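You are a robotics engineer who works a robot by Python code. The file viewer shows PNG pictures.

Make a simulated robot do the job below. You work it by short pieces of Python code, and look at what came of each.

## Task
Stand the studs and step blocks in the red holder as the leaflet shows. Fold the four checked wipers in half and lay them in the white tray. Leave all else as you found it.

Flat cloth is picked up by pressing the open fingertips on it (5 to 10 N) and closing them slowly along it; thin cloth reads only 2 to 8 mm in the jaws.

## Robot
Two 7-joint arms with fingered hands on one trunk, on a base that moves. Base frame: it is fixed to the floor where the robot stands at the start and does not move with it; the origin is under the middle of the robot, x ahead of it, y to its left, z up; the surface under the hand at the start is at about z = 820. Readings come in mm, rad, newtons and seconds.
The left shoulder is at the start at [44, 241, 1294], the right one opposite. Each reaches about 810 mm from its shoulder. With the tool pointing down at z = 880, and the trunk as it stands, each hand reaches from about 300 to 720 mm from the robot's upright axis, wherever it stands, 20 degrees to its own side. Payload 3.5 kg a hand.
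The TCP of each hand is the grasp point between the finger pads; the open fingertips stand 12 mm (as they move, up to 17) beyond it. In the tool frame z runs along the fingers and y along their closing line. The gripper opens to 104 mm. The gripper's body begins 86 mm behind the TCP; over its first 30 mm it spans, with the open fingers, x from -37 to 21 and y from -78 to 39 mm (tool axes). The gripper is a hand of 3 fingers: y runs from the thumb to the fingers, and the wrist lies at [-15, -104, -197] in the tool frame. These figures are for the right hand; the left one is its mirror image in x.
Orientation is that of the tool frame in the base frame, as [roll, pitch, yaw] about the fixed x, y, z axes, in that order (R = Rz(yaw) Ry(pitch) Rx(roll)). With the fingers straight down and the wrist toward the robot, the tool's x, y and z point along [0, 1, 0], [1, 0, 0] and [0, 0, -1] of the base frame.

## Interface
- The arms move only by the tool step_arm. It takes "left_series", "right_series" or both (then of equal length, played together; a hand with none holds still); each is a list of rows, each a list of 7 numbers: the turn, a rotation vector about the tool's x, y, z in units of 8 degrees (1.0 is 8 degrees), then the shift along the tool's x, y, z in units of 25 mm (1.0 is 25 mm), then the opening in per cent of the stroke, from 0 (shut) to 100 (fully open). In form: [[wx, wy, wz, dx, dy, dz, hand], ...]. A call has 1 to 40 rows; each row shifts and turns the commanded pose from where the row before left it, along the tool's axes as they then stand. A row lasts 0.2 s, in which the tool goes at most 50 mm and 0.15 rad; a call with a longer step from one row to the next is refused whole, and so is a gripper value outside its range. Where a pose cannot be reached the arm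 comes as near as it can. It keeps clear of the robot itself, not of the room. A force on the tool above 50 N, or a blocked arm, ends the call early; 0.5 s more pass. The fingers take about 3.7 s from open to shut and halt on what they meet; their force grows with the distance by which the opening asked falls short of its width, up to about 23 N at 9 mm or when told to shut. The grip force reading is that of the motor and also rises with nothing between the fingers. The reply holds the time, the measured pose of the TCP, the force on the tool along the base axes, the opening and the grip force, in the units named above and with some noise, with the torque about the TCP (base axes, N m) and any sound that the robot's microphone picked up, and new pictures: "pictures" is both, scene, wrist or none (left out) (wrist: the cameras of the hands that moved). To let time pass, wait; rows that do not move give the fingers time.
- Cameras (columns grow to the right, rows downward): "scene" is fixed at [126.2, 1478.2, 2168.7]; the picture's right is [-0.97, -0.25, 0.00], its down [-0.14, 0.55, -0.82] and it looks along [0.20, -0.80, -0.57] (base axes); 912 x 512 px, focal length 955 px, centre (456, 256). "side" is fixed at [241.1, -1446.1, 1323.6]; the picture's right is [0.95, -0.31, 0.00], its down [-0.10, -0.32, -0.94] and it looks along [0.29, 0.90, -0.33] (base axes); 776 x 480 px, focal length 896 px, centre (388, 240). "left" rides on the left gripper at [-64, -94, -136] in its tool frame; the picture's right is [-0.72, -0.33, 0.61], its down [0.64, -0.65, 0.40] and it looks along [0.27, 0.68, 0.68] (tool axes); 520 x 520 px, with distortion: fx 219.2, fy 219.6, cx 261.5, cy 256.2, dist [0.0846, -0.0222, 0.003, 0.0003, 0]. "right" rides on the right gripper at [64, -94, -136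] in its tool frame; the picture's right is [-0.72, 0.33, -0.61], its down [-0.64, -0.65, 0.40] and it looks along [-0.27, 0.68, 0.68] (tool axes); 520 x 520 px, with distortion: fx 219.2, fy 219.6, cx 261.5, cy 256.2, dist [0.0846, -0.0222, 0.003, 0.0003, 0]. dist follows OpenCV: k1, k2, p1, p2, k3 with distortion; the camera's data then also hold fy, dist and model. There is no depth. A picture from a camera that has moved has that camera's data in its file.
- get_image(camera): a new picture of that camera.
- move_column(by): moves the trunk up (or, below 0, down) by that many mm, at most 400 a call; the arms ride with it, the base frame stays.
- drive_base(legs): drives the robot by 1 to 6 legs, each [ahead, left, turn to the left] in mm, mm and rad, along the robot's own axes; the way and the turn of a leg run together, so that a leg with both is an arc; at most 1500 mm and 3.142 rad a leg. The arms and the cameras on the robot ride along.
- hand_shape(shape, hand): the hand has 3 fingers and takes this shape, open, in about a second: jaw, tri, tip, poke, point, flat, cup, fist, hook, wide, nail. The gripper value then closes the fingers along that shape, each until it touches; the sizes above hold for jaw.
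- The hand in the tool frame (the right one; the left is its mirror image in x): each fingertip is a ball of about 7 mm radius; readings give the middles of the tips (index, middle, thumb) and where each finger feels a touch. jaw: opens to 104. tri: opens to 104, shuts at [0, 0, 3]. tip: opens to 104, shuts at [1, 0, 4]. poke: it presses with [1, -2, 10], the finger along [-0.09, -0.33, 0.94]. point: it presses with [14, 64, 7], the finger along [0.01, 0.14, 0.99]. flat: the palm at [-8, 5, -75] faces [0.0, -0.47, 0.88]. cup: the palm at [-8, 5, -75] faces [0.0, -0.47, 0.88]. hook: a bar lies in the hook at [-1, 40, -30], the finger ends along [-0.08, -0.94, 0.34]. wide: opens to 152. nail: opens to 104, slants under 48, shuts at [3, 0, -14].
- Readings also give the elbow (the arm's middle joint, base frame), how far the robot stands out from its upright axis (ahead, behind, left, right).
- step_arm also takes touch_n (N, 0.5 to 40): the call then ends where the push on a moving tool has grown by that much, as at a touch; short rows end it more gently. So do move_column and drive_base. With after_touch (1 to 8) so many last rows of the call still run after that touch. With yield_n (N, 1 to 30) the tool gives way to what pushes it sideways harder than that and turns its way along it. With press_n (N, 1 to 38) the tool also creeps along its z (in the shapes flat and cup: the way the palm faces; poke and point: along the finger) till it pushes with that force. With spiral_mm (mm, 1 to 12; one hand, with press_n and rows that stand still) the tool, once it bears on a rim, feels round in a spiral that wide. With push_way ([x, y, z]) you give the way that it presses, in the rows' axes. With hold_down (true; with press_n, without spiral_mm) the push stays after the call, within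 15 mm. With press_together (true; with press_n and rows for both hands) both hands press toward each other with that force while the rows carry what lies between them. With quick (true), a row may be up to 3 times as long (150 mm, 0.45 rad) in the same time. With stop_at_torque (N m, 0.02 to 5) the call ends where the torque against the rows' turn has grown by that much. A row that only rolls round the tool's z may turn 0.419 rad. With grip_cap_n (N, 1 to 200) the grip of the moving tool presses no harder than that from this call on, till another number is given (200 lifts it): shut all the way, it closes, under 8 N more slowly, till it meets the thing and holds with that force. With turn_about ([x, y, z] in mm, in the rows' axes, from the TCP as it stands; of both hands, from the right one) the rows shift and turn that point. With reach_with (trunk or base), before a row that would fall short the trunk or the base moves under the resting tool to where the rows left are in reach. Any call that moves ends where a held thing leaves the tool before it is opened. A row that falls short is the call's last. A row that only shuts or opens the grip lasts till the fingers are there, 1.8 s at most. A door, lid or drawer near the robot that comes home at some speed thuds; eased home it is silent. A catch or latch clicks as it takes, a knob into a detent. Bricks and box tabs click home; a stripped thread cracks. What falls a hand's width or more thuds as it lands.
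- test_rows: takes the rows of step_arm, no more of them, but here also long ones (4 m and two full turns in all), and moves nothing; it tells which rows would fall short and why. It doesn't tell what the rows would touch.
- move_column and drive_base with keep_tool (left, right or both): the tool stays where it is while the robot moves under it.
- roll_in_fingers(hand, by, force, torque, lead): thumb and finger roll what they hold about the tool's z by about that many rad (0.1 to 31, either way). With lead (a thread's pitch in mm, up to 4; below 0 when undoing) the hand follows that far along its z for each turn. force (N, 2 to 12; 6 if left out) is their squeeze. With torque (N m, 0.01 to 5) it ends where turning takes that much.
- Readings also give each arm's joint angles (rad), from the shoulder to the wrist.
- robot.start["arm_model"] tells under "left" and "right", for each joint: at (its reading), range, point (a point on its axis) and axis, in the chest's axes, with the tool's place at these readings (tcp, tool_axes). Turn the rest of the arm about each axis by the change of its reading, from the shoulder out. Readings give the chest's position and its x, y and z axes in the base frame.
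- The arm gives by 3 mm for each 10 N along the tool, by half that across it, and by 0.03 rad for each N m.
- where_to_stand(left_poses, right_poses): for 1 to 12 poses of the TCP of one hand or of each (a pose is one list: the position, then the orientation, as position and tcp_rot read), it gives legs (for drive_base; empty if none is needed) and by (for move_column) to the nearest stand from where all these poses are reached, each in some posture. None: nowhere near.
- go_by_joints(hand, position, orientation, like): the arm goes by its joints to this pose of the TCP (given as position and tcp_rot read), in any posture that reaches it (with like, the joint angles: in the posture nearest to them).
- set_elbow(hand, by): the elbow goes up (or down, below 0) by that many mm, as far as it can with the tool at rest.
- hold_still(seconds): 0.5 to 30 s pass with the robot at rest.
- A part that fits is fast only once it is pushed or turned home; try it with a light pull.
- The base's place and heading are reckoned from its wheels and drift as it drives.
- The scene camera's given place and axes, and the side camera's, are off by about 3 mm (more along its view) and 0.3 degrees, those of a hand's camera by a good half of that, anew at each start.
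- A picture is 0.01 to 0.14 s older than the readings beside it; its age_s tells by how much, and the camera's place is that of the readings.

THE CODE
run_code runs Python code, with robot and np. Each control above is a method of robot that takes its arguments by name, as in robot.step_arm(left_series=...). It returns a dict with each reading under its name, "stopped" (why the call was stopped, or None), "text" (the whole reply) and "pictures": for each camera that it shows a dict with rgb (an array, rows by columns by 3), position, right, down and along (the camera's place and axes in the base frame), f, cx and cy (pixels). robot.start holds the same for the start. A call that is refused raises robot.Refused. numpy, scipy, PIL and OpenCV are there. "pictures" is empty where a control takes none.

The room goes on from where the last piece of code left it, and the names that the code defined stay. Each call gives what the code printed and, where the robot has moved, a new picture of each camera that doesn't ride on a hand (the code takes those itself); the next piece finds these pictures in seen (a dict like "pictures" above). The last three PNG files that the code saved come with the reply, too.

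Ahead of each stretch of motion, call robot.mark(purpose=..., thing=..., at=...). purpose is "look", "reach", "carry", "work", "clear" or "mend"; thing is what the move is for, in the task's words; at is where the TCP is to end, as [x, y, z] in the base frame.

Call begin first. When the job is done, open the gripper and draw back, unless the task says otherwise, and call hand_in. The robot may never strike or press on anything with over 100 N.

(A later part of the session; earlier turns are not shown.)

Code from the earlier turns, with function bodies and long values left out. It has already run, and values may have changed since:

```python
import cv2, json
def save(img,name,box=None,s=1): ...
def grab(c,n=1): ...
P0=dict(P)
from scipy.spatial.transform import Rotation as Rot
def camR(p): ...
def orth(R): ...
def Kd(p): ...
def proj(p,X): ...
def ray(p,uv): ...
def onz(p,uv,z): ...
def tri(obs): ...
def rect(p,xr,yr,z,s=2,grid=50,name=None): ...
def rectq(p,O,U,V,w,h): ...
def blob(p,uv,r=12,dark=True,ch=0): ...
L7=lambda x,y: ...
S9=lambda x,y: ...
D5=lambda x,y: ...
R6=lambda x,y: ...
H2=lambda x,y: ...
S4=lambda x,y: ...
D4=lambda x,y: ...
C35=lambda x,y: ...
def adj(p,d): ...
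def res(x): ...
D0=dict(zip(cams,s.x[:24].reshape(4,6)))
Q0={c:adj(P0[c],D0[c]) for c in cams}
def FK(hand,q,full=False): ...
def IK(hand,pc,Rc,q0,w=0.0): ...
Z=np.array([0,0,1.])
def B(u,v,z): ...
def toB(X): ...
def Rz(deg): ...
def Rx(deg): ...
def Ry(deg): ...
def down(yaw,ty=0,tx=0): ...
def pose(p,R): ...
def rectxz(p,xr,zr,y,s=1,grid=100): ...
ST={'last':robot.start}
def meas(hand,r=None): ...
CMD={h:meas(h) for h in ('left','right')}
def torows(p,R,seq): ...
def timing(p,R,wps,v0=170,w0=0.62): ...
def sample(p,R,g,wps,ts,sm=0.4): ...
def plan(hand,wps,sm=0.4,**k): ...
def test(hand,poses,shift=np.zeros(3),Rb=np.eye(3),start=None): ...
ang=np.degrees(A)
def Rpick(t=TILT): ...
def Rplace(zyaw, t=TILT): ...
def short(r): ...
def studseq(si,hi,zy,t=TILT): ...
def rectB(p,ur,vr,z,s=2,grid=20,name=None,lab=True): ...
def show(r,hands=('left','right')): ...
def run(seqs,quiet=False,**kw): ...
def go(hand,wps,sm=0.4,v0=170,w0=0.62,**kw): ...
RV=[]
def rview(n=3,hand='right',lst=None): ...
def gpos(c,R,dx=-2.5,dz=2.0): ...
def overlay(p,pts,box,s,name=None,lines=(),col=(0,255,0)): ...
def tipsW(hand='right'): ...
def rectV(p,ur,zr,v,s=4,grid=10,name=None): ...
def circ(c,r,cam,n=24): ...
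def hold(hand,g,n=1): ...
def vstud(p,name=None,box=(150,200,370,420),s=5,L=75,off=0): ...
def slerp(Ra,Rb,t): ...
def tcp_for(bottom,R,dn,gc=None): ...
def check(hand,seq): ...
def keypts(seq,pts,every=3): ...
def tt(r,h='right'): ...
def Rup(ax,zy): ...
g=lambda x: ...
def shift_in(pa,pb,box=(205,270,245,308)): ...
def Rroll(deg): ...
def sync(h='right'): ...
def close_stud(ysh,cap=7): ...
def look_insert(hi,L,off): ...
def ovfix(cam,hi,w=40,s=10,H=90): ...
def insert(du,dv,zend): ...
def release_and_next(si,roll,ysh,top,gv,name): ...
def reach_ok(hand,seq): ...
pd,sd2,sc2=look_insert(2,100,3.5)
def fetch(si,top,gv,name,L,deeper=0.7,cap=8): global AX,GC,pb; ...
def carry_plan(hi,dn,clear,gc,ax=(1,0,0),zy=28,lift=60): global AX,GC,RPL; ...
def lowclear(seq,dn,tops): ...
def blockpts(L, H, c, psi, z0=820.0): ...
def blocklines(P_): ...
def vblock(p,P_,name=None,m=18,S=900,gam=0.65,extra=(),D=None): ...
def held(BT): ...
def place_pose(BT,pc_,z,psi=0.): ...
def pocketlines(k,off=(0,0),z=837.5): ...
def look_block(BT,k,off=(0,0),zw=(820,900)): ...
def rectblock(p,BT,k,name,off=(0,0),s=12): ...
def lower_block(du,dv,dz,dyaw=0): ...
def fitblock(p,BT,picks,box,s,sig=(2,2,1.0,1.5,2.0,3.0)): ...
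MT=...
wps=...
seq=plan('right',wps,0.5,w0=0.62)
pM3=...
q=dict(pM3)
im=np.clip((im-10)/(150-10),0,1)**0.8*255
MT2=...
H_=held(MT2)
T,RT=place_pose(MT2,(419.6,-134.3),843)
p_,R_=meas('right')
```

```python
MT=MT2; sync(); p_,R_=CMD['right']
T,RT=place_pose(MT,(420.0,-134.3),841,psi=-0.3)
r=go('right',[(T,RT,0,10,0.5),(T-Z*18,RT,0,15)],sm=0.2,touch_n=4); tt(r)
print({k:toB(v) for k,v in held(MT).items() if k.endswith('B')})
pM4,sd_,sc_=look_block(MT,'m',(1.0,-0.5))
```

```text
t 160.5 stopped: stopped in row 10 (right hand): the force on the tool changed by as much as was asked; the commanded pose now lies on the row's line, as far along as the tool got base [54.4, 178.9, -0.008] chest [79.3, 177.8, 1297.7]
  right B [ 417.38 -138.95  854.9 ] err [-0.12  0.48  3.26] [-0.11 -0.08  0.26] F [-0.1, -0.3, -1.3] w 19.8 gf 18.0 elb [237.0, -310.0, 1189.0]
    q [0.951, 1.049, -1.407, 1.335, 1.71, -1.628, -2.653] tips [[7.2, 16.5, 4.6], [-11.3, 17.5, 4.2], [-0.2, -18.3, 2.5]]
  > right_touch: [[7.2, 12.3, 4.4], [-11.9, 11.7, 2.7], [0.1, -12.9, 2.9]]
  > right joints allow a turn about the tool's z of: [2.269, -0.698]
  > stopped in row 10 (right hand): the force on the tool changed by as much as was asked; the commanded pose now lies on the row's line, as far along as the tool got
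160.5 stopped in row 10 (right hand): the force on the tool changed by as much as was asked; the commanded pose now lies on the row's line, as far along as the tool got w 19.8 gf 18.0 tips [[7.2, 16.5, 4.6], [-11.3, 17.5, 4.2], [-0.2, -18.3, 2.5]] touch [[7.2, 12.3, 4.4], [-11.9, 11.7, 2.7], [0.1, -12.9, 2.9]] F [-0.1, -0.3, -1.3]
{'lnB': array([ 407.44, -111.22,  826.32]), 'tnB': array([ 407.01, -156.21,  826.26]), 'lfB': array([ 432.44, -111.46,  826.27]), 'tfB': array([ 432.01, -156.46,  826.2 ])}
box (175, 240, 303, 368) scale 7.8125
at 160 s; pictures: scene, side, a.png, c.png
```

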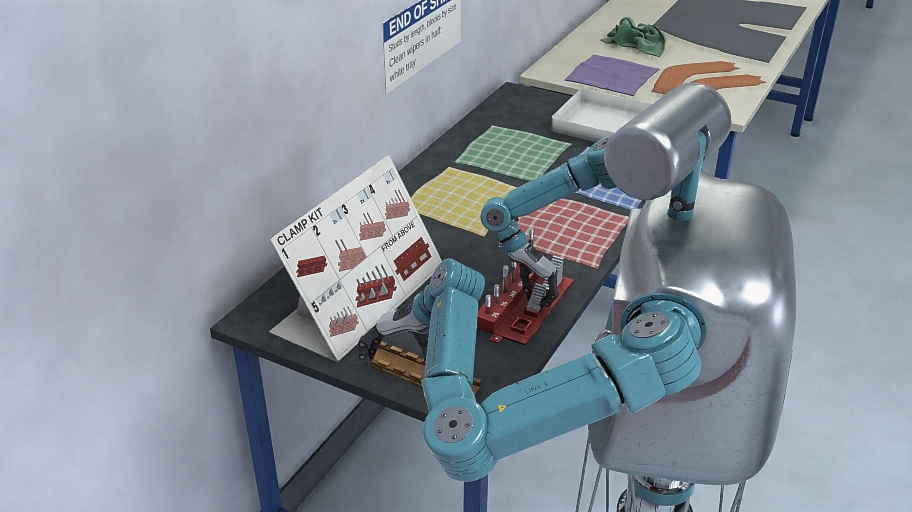

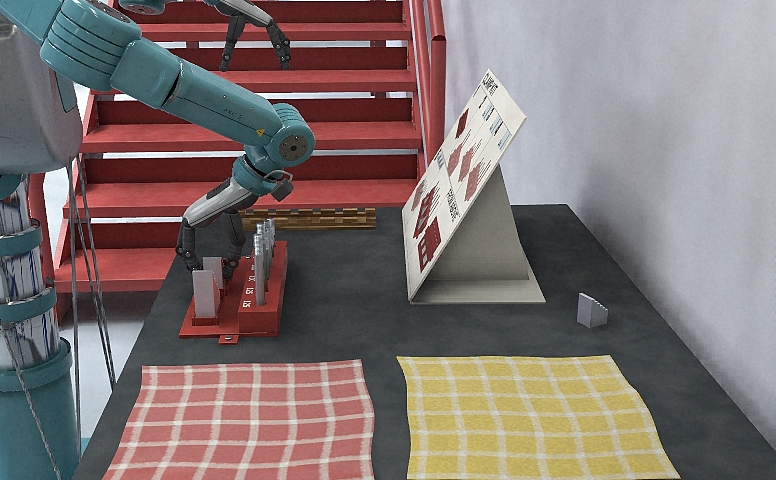

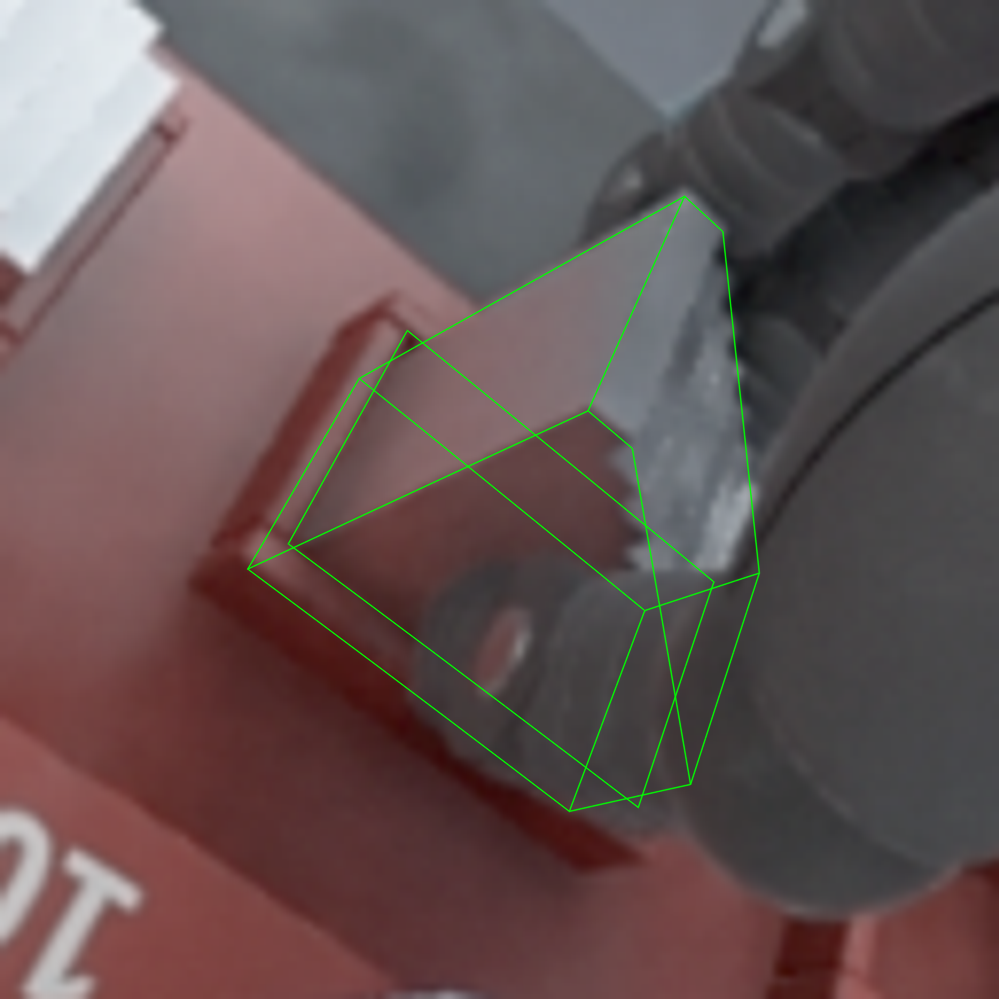

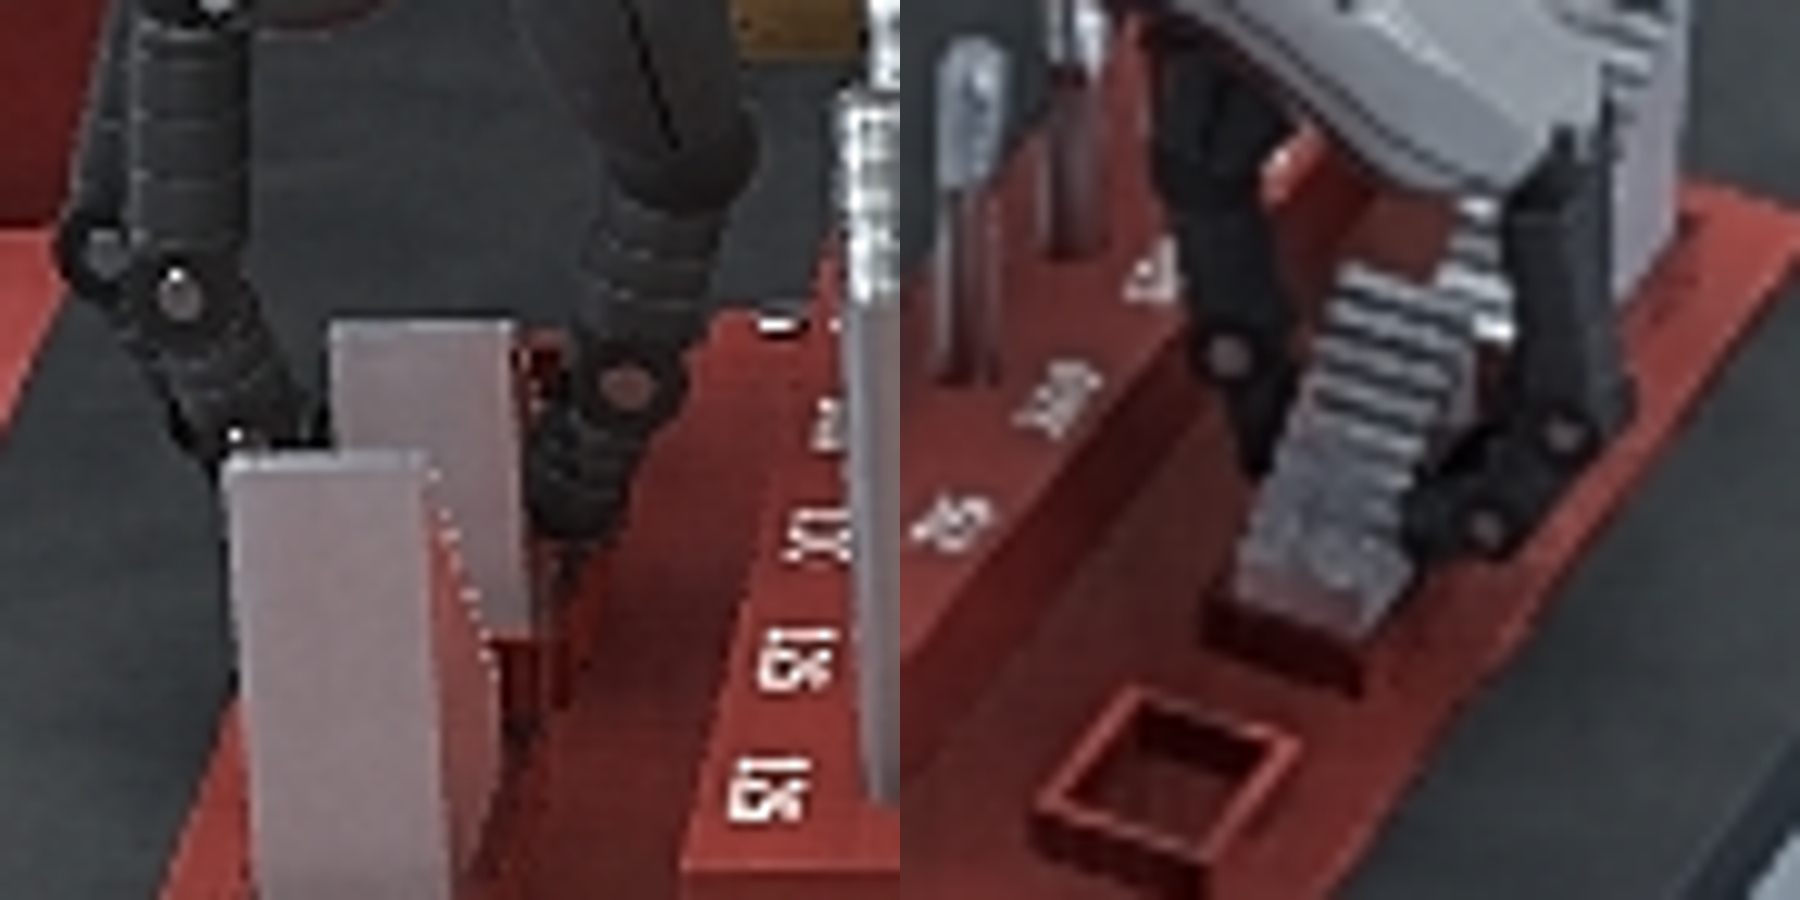

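```python
def base_now():
    r=ST['last']; ax=np.array(r['chest axes']); h=np.degrees(np.arctan2(ax[0][1],ax[0][0])); c=np.array(r['chest position'])
    xy=c-Rz(h)@np.array([24.1,0,0]); xy[2]=0; return xy,h
def emu(poses,u0,v0,th,dh=0):
    b0,h0=base_now(); b1=B(u0,v0,dh); Rb=Rz(h0-(ang+th))
    return [(b0+Rb@(np.array(p)-b1),Rb@R) for p,R,*_ in poses]
print(toB(base_now()[0]),base_now()[1]-ang)
SM=dict(c=(931.5,-262.7),psi=27-90)
sdv=adj(grab('side',6),D0['side'])
def vany(q,P_,S=600,m=10):
    uv=proj(q,np.array(list(P_.values()))); c=(uv.min(0)+uv.max(0))/2; w=int((uv.max(0)-uv.min(0)).max()/2+m)
    box=(int(c[0])-w,int(c[1])-w,int(c[0])+w,int(c[1])+w); return cv2.resize(overlay(q,[],box,S/(2*w),None,blocklines(P_)),(S,S))
save(np.hstack([vany(sdv,blockpts(30,38,**SM)),vany(adj(pd,D0['right']),blockpts(30,38,(932.4,-264.7),-63)),vany(adj(RV[-9],D0['right']),blockpts(30,38,(932.4,-264.7),-63))]),'a.png')
p_,R_=meas('right')
for st in [(150,-220,45,0),(150,-250,40,0),(150,-200,50,0),(150,-220,45,-50),(140,-230,40,-50)]:
    pre=[(p_+Z*150,down(ang+120))]
    a=emu([(B(700,-290,980),down(ang+70)),(B(931,-263,900),down(ang+27)),(B(931,-263,836),down(ang+27))],*st)
    b=emu([(B(700,-290,950),down(ang+40)),(B(418,-59,990),down(ang+90)),(B(418,-59,848),down(ang+90))],*st)
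    print(st,short(test('right',pre+a)),'|',short(test('right',pre+a+b)))
```

```text
[  9.07 186.     0.  ] 14.335155937499202
(150, -220, 45, 0) ok |  row 6 (row 6: joint 4 at its end (1 is at the shoulder); short by 182.0 mm
(150, -250, 40, 0) ok | ok
(150, -200, 50, 0) ok |  row 6, 7 (row 6: joint 4 at its end (1 is at the shoulder); short by 230.0
(150, -220, 45, -50) ok |  row 6, 7 (row 6: joint 4 at its end (1 is at the shoulder); short by 249.0
(140, -230, 40, -50) ok |  row 6 (row 6: joint 4 at its end (1 is at the shoulder); short by 127.0 mm
at 160 s; pictures: scene, side, a.png
```

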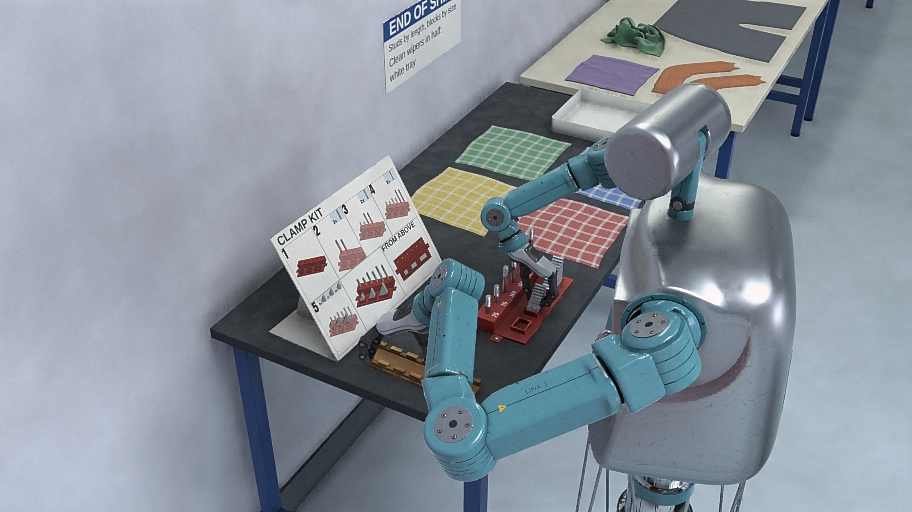

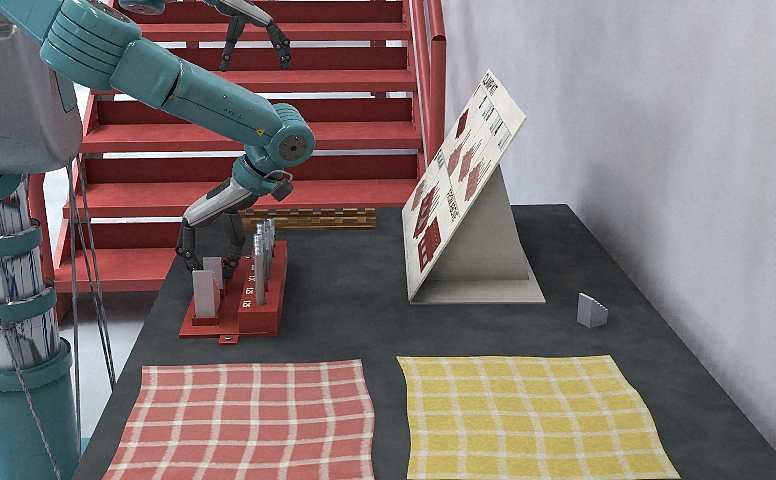

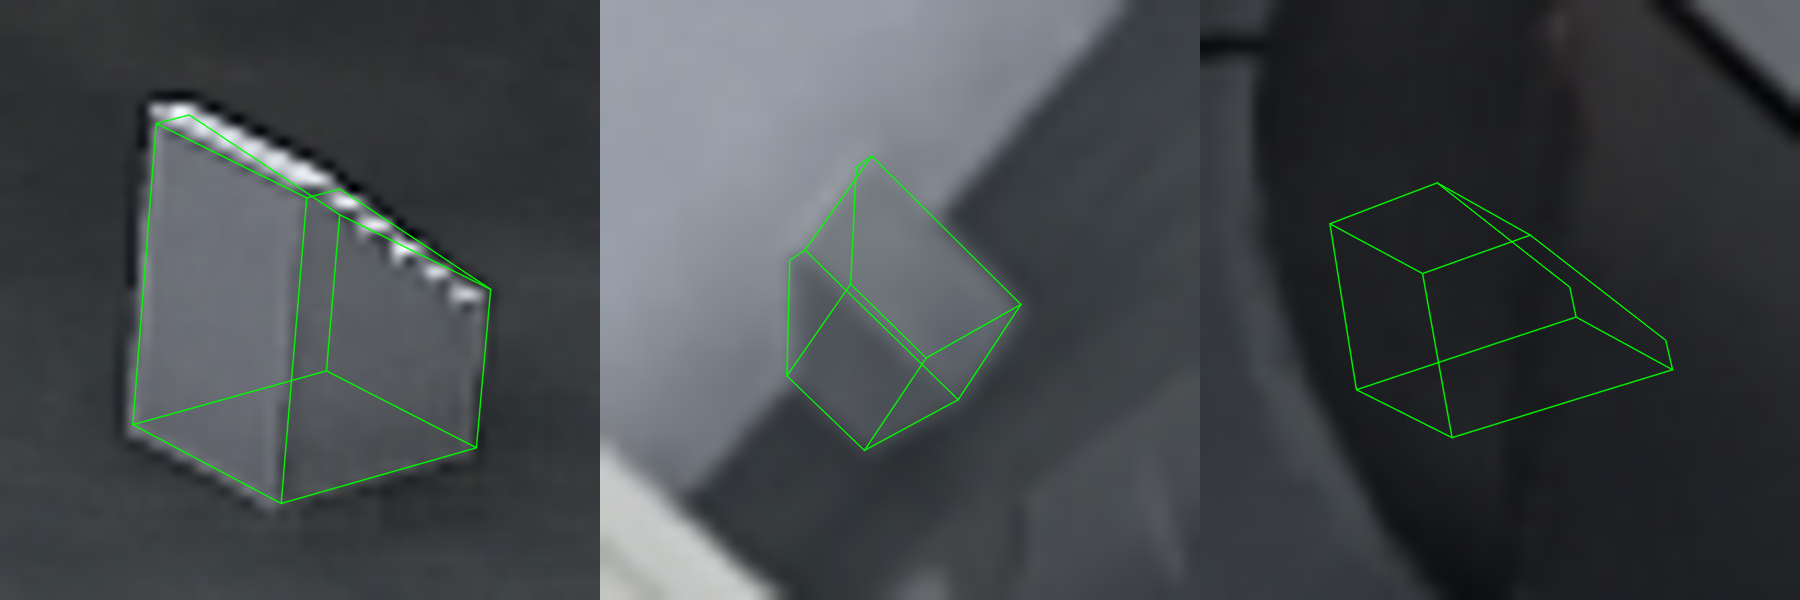

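```python
for st in [(150,-270,36,0),(145,-260,38,0),(140,-250,40,0),(155,-270,40,0),(150,-290,36,0),(150,-280,32,0),(135,-270,40,0)]:
    pre=[(p_+Z*150,down(ang+110))]
    a=emu([(B(750,-290,980),down(ang+50)),(B(940,-263,915),down(ang+27)),(B(940,-263,833),down(ang+27))],*st)
    b=emu([(B(931,-263,890),down(ang+27)),(B(680,-265,950),down(ang+50)),(B(560,-120,968),down(ang+75)),(B(412,-55,950),down(ang+90)),(B(412,-55,845),down(ang+90))],*st)
    print(st,short(test('right',pre+a)),'|',short(test('right',pre+a+b)))
```

```text
(150, -270, 36, 0)  row 4 (row 4: the arm is stretched; short by 40.0 mm and 0.0 rad; the last |  row 4 (row 4: the arm is stretched; short by 40.0 mm and 0.0 rad; another 
(145, -260, 38, 0)  row 4 (row 4: the arm is stretched; short by 33.0 mm and 0.0 rad; the last |  row 4 (row 4: the arm is stretched; short by 33.0 mm and 0.0 rad; another 
(140, -250, 40, 0)  row 4 (row 4: the arm is stretched; short by 27.0 mm and 0.0 rad; the last |  row 4 (row 4: the arm is stretched; short by 27.0 mm and 0.0 rad; another 
(155, -270, 40, 0) ok | ok
(150, -290, 36, 0)  row 4 (row 4: the arm is stretched; short by 54.0 mm and 0.0 rad; the last |  row 4, 5 (row 4: the arm is stretched; short by 54.0 mm and 0.0 rad; anoth
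(150, -280, 32, 0)  row 4 (row 4: the arm is stretched; short by 80.0 mm and 0.0 rad; the last |  row 4, 5 (row 4: the arm is stretched; short by 80.0 mm and 0.0 rad; anoth
(135, -270, 40, 0)  row 4 (row 4: the arm is stretched; short by 46.0 mm and 0.0 rad; the last |  row 4, 5 (row 4: the arm is stretched; short by 46.0 mm and 0.0 rad; anoth
at 160 s; pictures: scene, side
```

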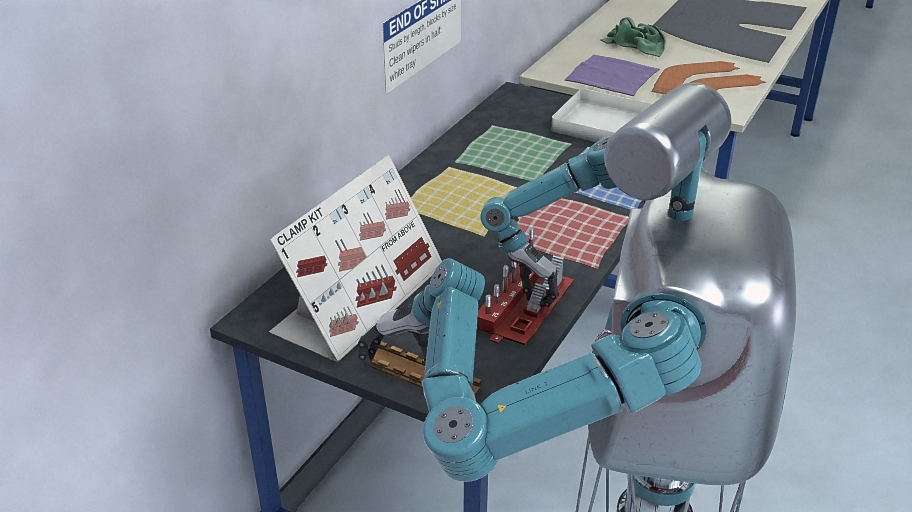

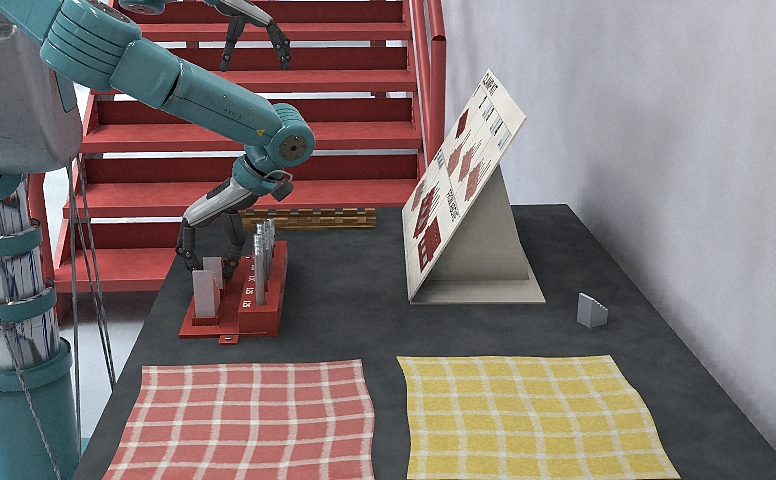

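```python
for st in [(140,-290,45,-60),(140,-270,42,-60),(135,-300,48,-60),(140,-310,45,-60),(140,-280,40,-70),(130,-290,45,-60),(135,-320,50,-60)]:
    pre=[(p_+Z*150,down(ang+110))]
    a=emu([(B(750,-290,980),down(ang+50)),(B(945,-263,915),down(ang+27)),(B(945,-263,833),down(ang+27))],*st)
    b=emu([(B(931,-263,890),down(ang+27)),(B(680,-265,950),down(ang+50)),(B(560,-120,968),down(ang+75)),(B(412,-55,950),down(ang+90)),(B(412,-55,845),down(ang+90))],*st)
    print(st,short(test('right',pre+a)),'|',short(test('right',pre+a+b)))
a=rectV(Q0['scene'],(-300,400),(600,1400),0,1.2,50); 
save(P0['scene'],'a.png',(570,330,850,512),5)
```

```text
(140, -290, 45, -60) ok | ok
(140, -270, 42, -60) ok | ok
(135, -300, 48, -60) ok | ok
(140, -310, 45, -60) ok | ok
(140, -280, 40, -70) ok | ok
(130, -290, 45, -60) ok | ok
(135, -320, 50, -60) ok | ok
at 160 s; pictures: scene, side, a.png
```

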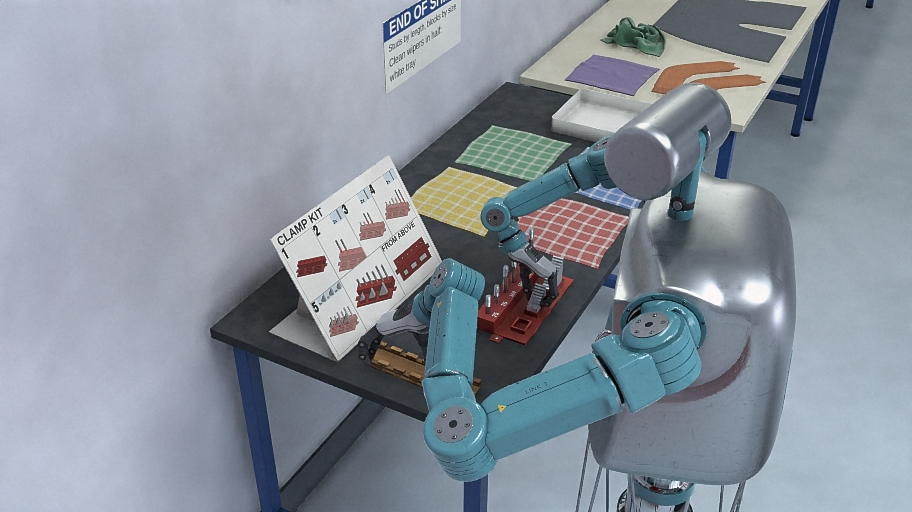

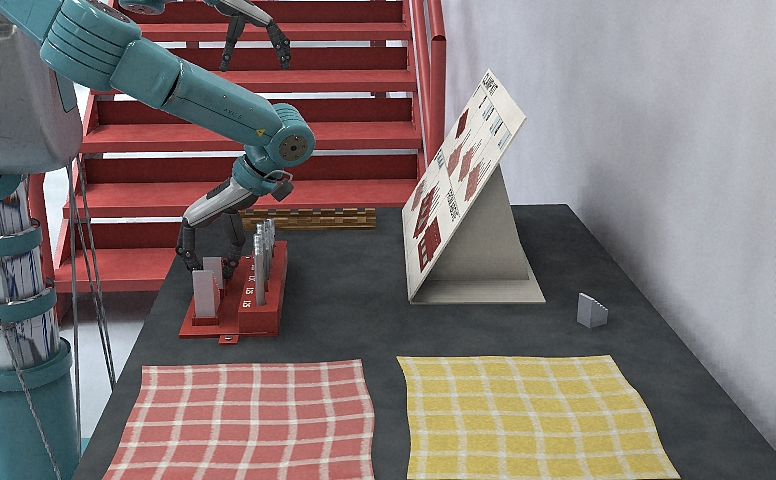

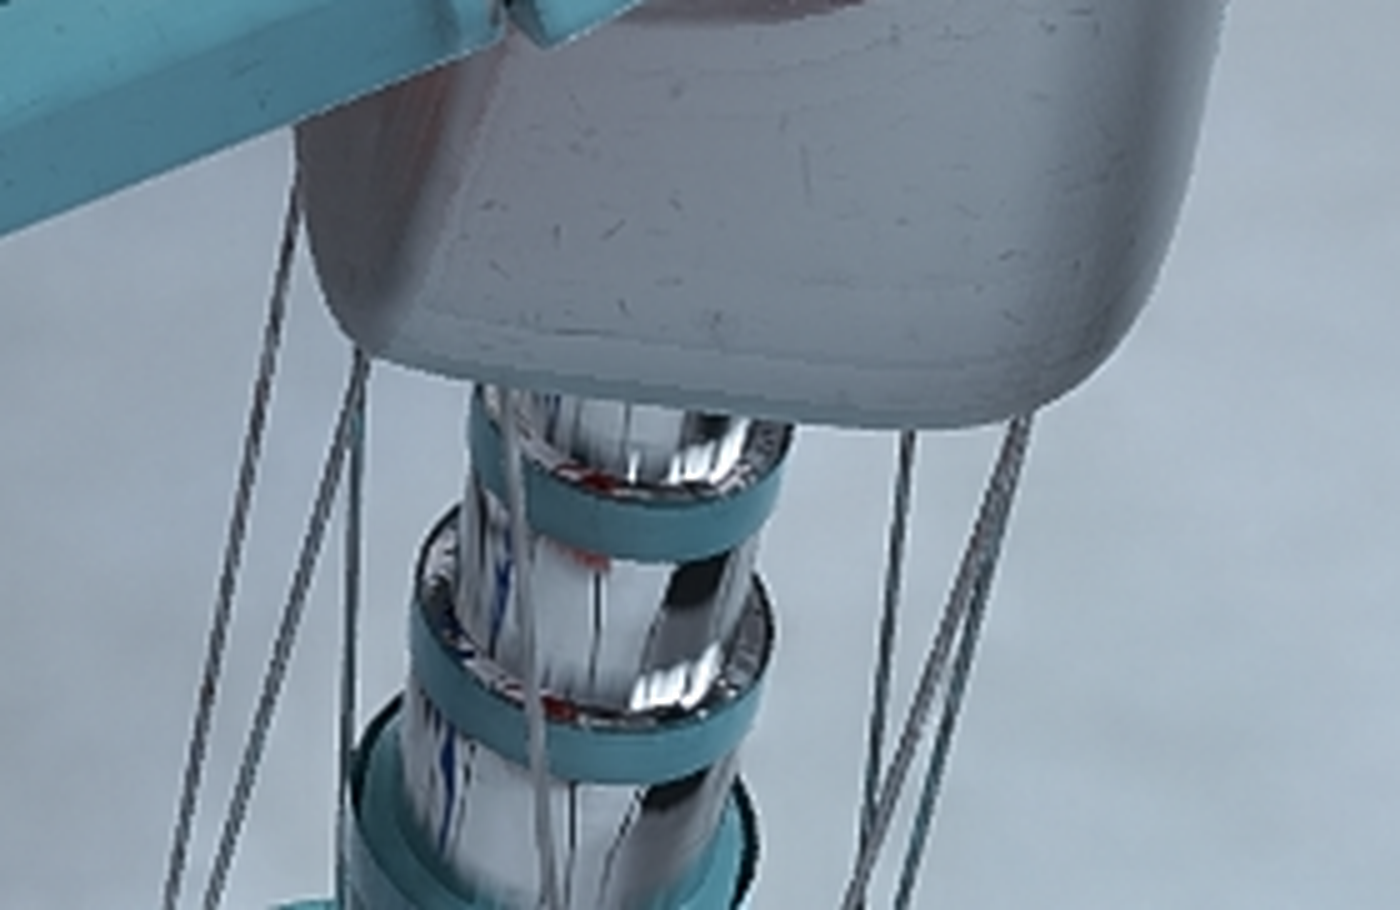

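```python
sync(); p_,R_=CMD['right']
robot.mark(purpose='clear',thing='middle step block',at=list(map(float,p_+Z*130)))
r=run({'right':hold('right',33,1)},quiet=True); tt(r)
seq=plan('right',[(p_+Z*55,R_,33,90),(p_+Z*135,down(ang+125),46)],0.4)
keypts(seq,[(0,0,12),(-11,64,-35),(0,-55,-50),(64,-94,-136)],2)
if reach_ok('right',seq): r=run({'right':seq})
def leg_to(u0,v0,th):
    b0,h0=base_now(); d=Rz(-h0)@(B(u0,v0,0)-b0); a=np.radians(ang+th-h0)
    k=1 if abs(a)<1e-6 else (a/2)/np.sin(a/2); t=Rz(-np.degrees(a)/2)@d*k
    return [float(t[0]),float(t[1]),float(a)]
def drive(u0,v0,th,**kw):
    lg=leg_to(u0,v0,th); r=robot.drive_base(legs=[lg],**kw); ST['last']=r; sync('left'); sync('right')
    b,h=base_now(); print('leg',np.round(lg,3),'-> base',toB(b),h-ang); show(r); return r
print(leg_to(130,-290,45))
```

```text
161.8 None w 34.2 gf 0.1 tips [[7.3, 23.4, 3.9], [-10.9, 24.6, 3.3], [-0.1, -25.2, 2.8]] touch None F [0.1, -0.4, -0.1]
0 [ 417. -138.  848.] [ 354. -128.  896.] [ 473. -142.  909.] [ 512. -211.  991.]
2 [ 417. -138.  878.] [ 354. -128.  926.] [ 473. -142.  939.] [ 512. -211. 1021.]
4 [ 417. -138.  906.] [ 356. -122.  955.] [ 473. -148.  967.] [ 504. -220. 1050.]
6 [ 417. -139.  927.] [ 362. -107.  975.] [ 469. -160.  988.] [ 483. -236. 1072.]
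8 [ 417. -139.  947.] [371. -94. 995.] [ 463. -171. 1009.] [ 459. -247. 1093.]
10 [ 417. -139.  968.] [ 383.  -84. 1015.] [ 454. -180. 1029.] [ 432. -253. 1115.]
12 [ 417. -139.  978.] [ 390.  -80. 1025.] [ 449. -184. 1040.] [ 419. -253. 1126.]
t 164.6 stopped: None base [54.4, 178.9, -0.008] chest [79.2, 177.8, 1297.7]
  right B [ 417.54 -138.8   989.7 ] err [ 0.2  0.1 -0.2] [-0.04 -0.4  -0.34] F [0.4, -0.1, -0.3] w 48.0 gf 0.0 elb [153.0, -359.0, 1267.0]
    q [0.977, 1.456, -1.204, 1.667, 2.114, -1.433, -1.864] tips [[5.7, 30.6, 4.1], [-10.9, 31.8, 4.0], [0.8, -31.8, 3.1]]
  > right joints allow a turn about the tool's z of: [1.396, -1.745]
[-132.00231945369708, -479.1779898143347, 0.5352024935012728]
at 165 s; pictures: scene, side
```

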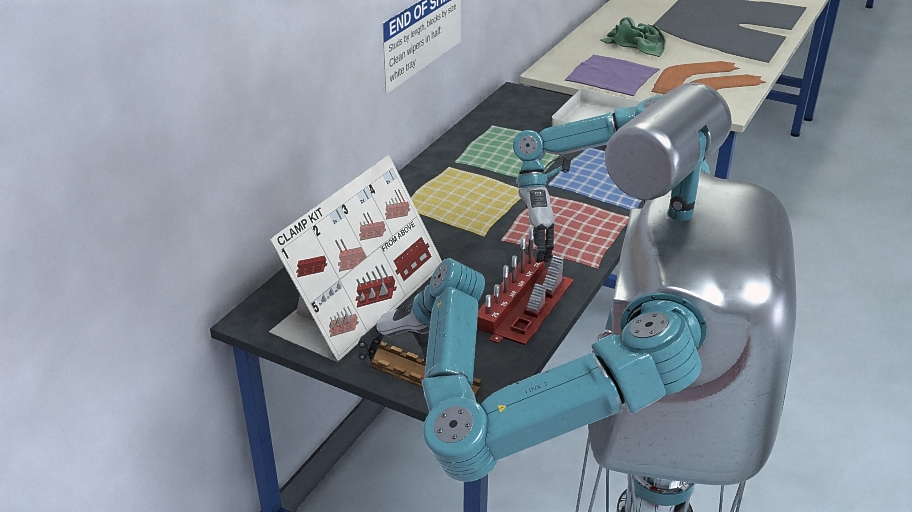

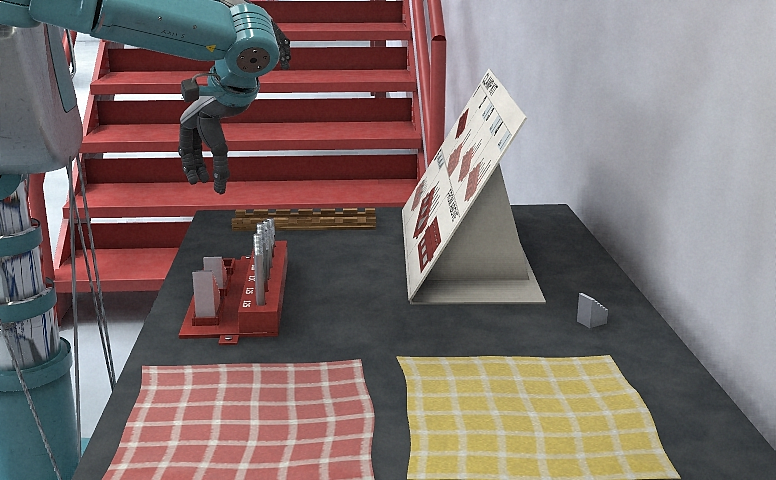

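```python
def sweep(lg,pts,n=5):
    b0,h0=base_now(); loc=[Rz(-h0)@(np.array(p)-b0) for p in pts]
    for t in np.linspace(0,1,n):
        a=lg[2]*t; k=t if abs(a)<1e-9 else t*np.sin(a/2)/(a/2)
        b=b0+Rz(h0+np.degrees(a)/2)@np.array([lg[0],lg[1],0])*k; print(round(t,2),toB(b).round(0),[toB(b+Rz(h0+np.degrees(a))@l).round(0).tolist() for l in loc])
sweep(leg_to(130,-290,45),[meas('right')[0],meas('left')[0]])
robot.mark(purpose='reach',thing='small step block',at=list(map(float,B(932,-264,838))))
r=drive(130,-290,45)
if not r['stopped']:
    r=robot.move_column(by=-60); ST['last']=r; sync('left'); sync('right'); show(r); print(r['chest axes'],r['stands out'])
```

```text
0.0 [  9. 186.   0.] [[418.0, -139.0, 990.0], [444.0, 399.0, 1066.0]]
0.25 [15. 62.  0.] [[463.0, -205.0, 990.0], [417.0, 331.0, 1067.0]]
0.5 [ 37. -60.   0.] [[517.0, -265.0, 990.0], [400.0, 260.0, 1066.0]]
0.75 [  76. -178.    0.] [[579.0, -318.0, 990.0], [393.0, 187.0, 1066.0]]
1.0 [ 130. -290.    0.] [[647.0, -361.0, 990.0], [395.0, 115.0, 1066.0]]
leg [-132.   -479.18    0.54] -> base [ 128.14 -288.22    0.  ] 45.075967558665226
t 167.7 stopped: None base [50.5, -311.0, 0.534] chest [72.9, -298.8, 1297.6]
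  left B [ 393.07  116.47 1066.2 ] err [0. 0. 0.] [0. 0. 0.] F [-0.2, 0.6, -1.1] w 103.7 gf 0.0 elb [116.0, 161.0, 1194.0]
    q [1.215, 0.546, -1.204, 2.049, 0.667, -1.693, 1.267] tips [[-6.3, 58.3, 3.3], [10.7, 59.0, 3.6], [-0.5, -59.4, 1.7]]
  right B [ 645.21 -359.06  989.5 ] err [0. 0. 0.] [0. 0. 0.] F [0.0, -0.5, 0.0] w 48.0 gf 0.0 elb [411.0, -724.0, 1267.0]
    q [0.976, 1.454, -1.204, 1.667, 2.114, -1.435, -1.868] tips [[5.7, 30.6, 4.1], [-10.9, 31.8, 4.0], [0.8, -31.8, 3.1]]
t 169.0 stopped: None base [50.6, -311.5, 0.534] chest [84.1, -293.7, 1237.7]
  left B [ 392.89  114.77 1007.5 ] err [0. 0. 0.] [0. 0. 0.] F [0.0, 0.0, -0.5] w 103.7 gf 0.1 elb [125.0, 118.0, 1055.0]
    q [0.932, 0.386, -0.846, 2.105, 0.415, -1.906, 0.988] tips [[-6.3, 58.3, 3.3], [10.7, 59.0, 3.6], [-0.5, -59.4, 1.7]]
  right B [ 645.68 -360.48  930.4 ] err [0. 0. 0.] [0. 0. 0.] F [0.2, 0.4, 0.5] w 48.0 gf 0.1 elb [411.1, -726.0, 1201.0]
    q [0.55, 1.471, -0.721, 1.716, 2.084, -1.456, -1.847] tips [[5.7, 30.6, 4.1], [-10.9, 31.8, 4.0], [0.8, -31.8, 3.1]]
[[0.8559, 0.5068, -0.1029], [-0.5095, 0.8605, -0.0001], [0.0885, 0.0525, 0.9947]] [550.0, 240.0, 400.0, 600.0]
at 169 s; pictures: scene, side
```

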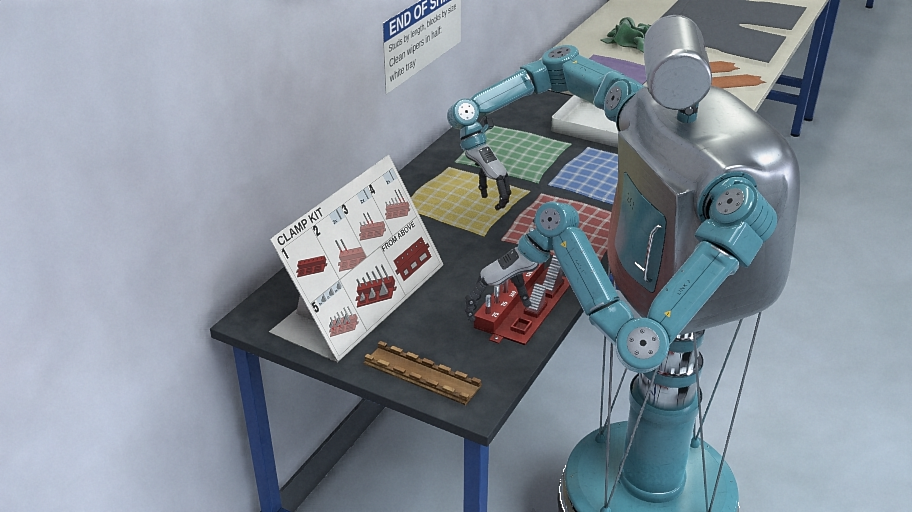

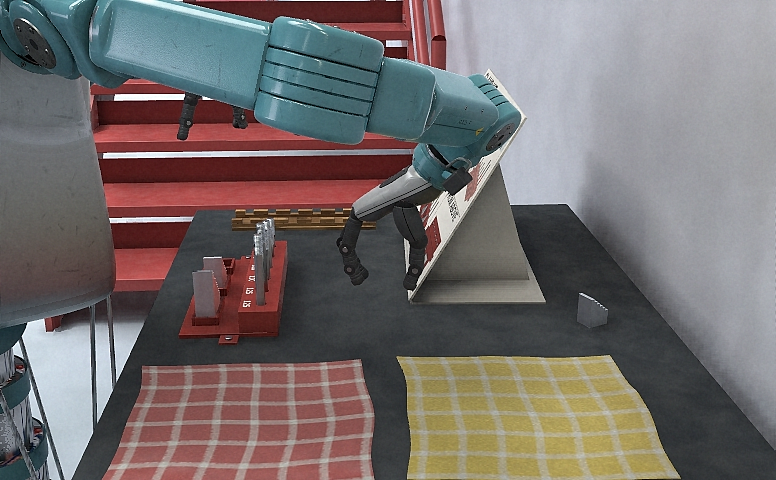

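```python
def base_now():
    r=ST['last']; ax=np.array(r['chest axes']); h=np.degrees(np.arctan2(-ax[1][0],ax[1][1]))
    return np.array([*r['robot x, y, heading'][:2],0.]),h
sync(); p_,R_=CMD['right']
SM=dict(c=(931.5,-264.0),psi=-63)
RG=down(ang+27); T=B(*SM['c'],890)-RG@np.array([-2.3,0,0])
seq=plan('right',[(B(760,-340,930),down(ang+75),46),(T+Z*15+B(-12,-10,0),RG,46),(T,RG,46,50)],0.5)
keypts(seq,[(0,0,0),(0,64,-35),(0,-55,-50),(64,-94,-136),(-15,-104,-197)],2)
if reach_ok('right',seq+[(T-Z*55,RG,46)]):
    r=run({'right':seq}); pS=rview(3)
    vblock(pS,blockpts(30,39,**SM),'a.png')
    save(pS,'b.png',s=2)
```

```text
0 [ 648. -360.  930.] [ 590. -333.  965.] [ 698. -384.  980.] [ 705. -459. 1066.] [ 748. -392. 1127.]
2 [ 663. -357.  930.] [ 611. -320.  965.] [ 707. -390.  980.] [ 701. -465. 1066.] [ 756. -407. 1127.]
4 [ 683. -354.  930.] [ 642. -305.  965.] [ 718. -396.  980.] [ 694. -467. 1066.] [ 761. -425. 1127.]
6 [ 703. -350.  930.] [ 675. -293.  965.] [ 727. -400.  980.] [ 686. -463. 1066.] [ 761. -438. 1127.]
8 [ 723. -347.  930.] [ 710. -284.  965.] [ 734. -401.  980.] [ 679. -452. 1066.] [ 758. -446. 1127.]
10 [ 742. -343.  930.] [ 745. -279.  965.] [ 740. -398.  980.] [ 674. -434. 1066.] [ 753. -448. 1127.]
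12 [ 768. -336.  928.] [ 787. -274.  963.] [ 753. -388.  978.] [ 680. -408. 1064.] [ 753. -440. 1125.]
14 [ 812. -318.  922.] [ 845. -263.  957.] [ 784. -365.  972.] [ 709. -366. 1058.] [ 772. -415. 1119.]
16 [ 859. -298.  914.] [ 904. -252.  949.] [ 820. -337.  964.] [ 747. -319. 1050.] [ 796. -382. 1111.]
18 [ 903. -278.  907.] [ 958. -245.  942.] [ 856. -307.  957.] [ 790. -273. 1043.] [ 823. -346. 1104.]
20 [ 926. -266.  896.] [ 983. -237.  931.] [ 877. -291.  946.] [ 813. -251. 1032.] [ 840. -326. 1093.]
22 [ 930. -262.  890.] [ 987. -233.  925.] [ 881. -287.  940.] [ 818. -248. 1026.] [ 845. -323. 1087.]
t 174.3 stopped: None base [50.6, -311.5, 0.534] chest [84.7, -293.6, 1237.6]
  right B [ 930.54 -262.5   889.4 ] err [-0.06 -0.55 -0.6 ] [0.09 0.11 0.28] F [-0.2, 0.1, 0.3] w 48.0 gf 0.0 elb [474.0, -614.0, 1116.0]
    q [0.892, 0.942, -0.684, 1.014, 0.941, -0.885, 0.271] tips [[5.7, 30.6, 4.1], [-10.9, 31.8, 4.0], [0.8, -31.8, 3.1]]
  > right joints allow a turn about the tool's z of: [1.222, -0.524]
box (174, 278, 256, 360) scale 10.975609756097562
at 174 s; pictures: scene, side, a.png, b.png
```

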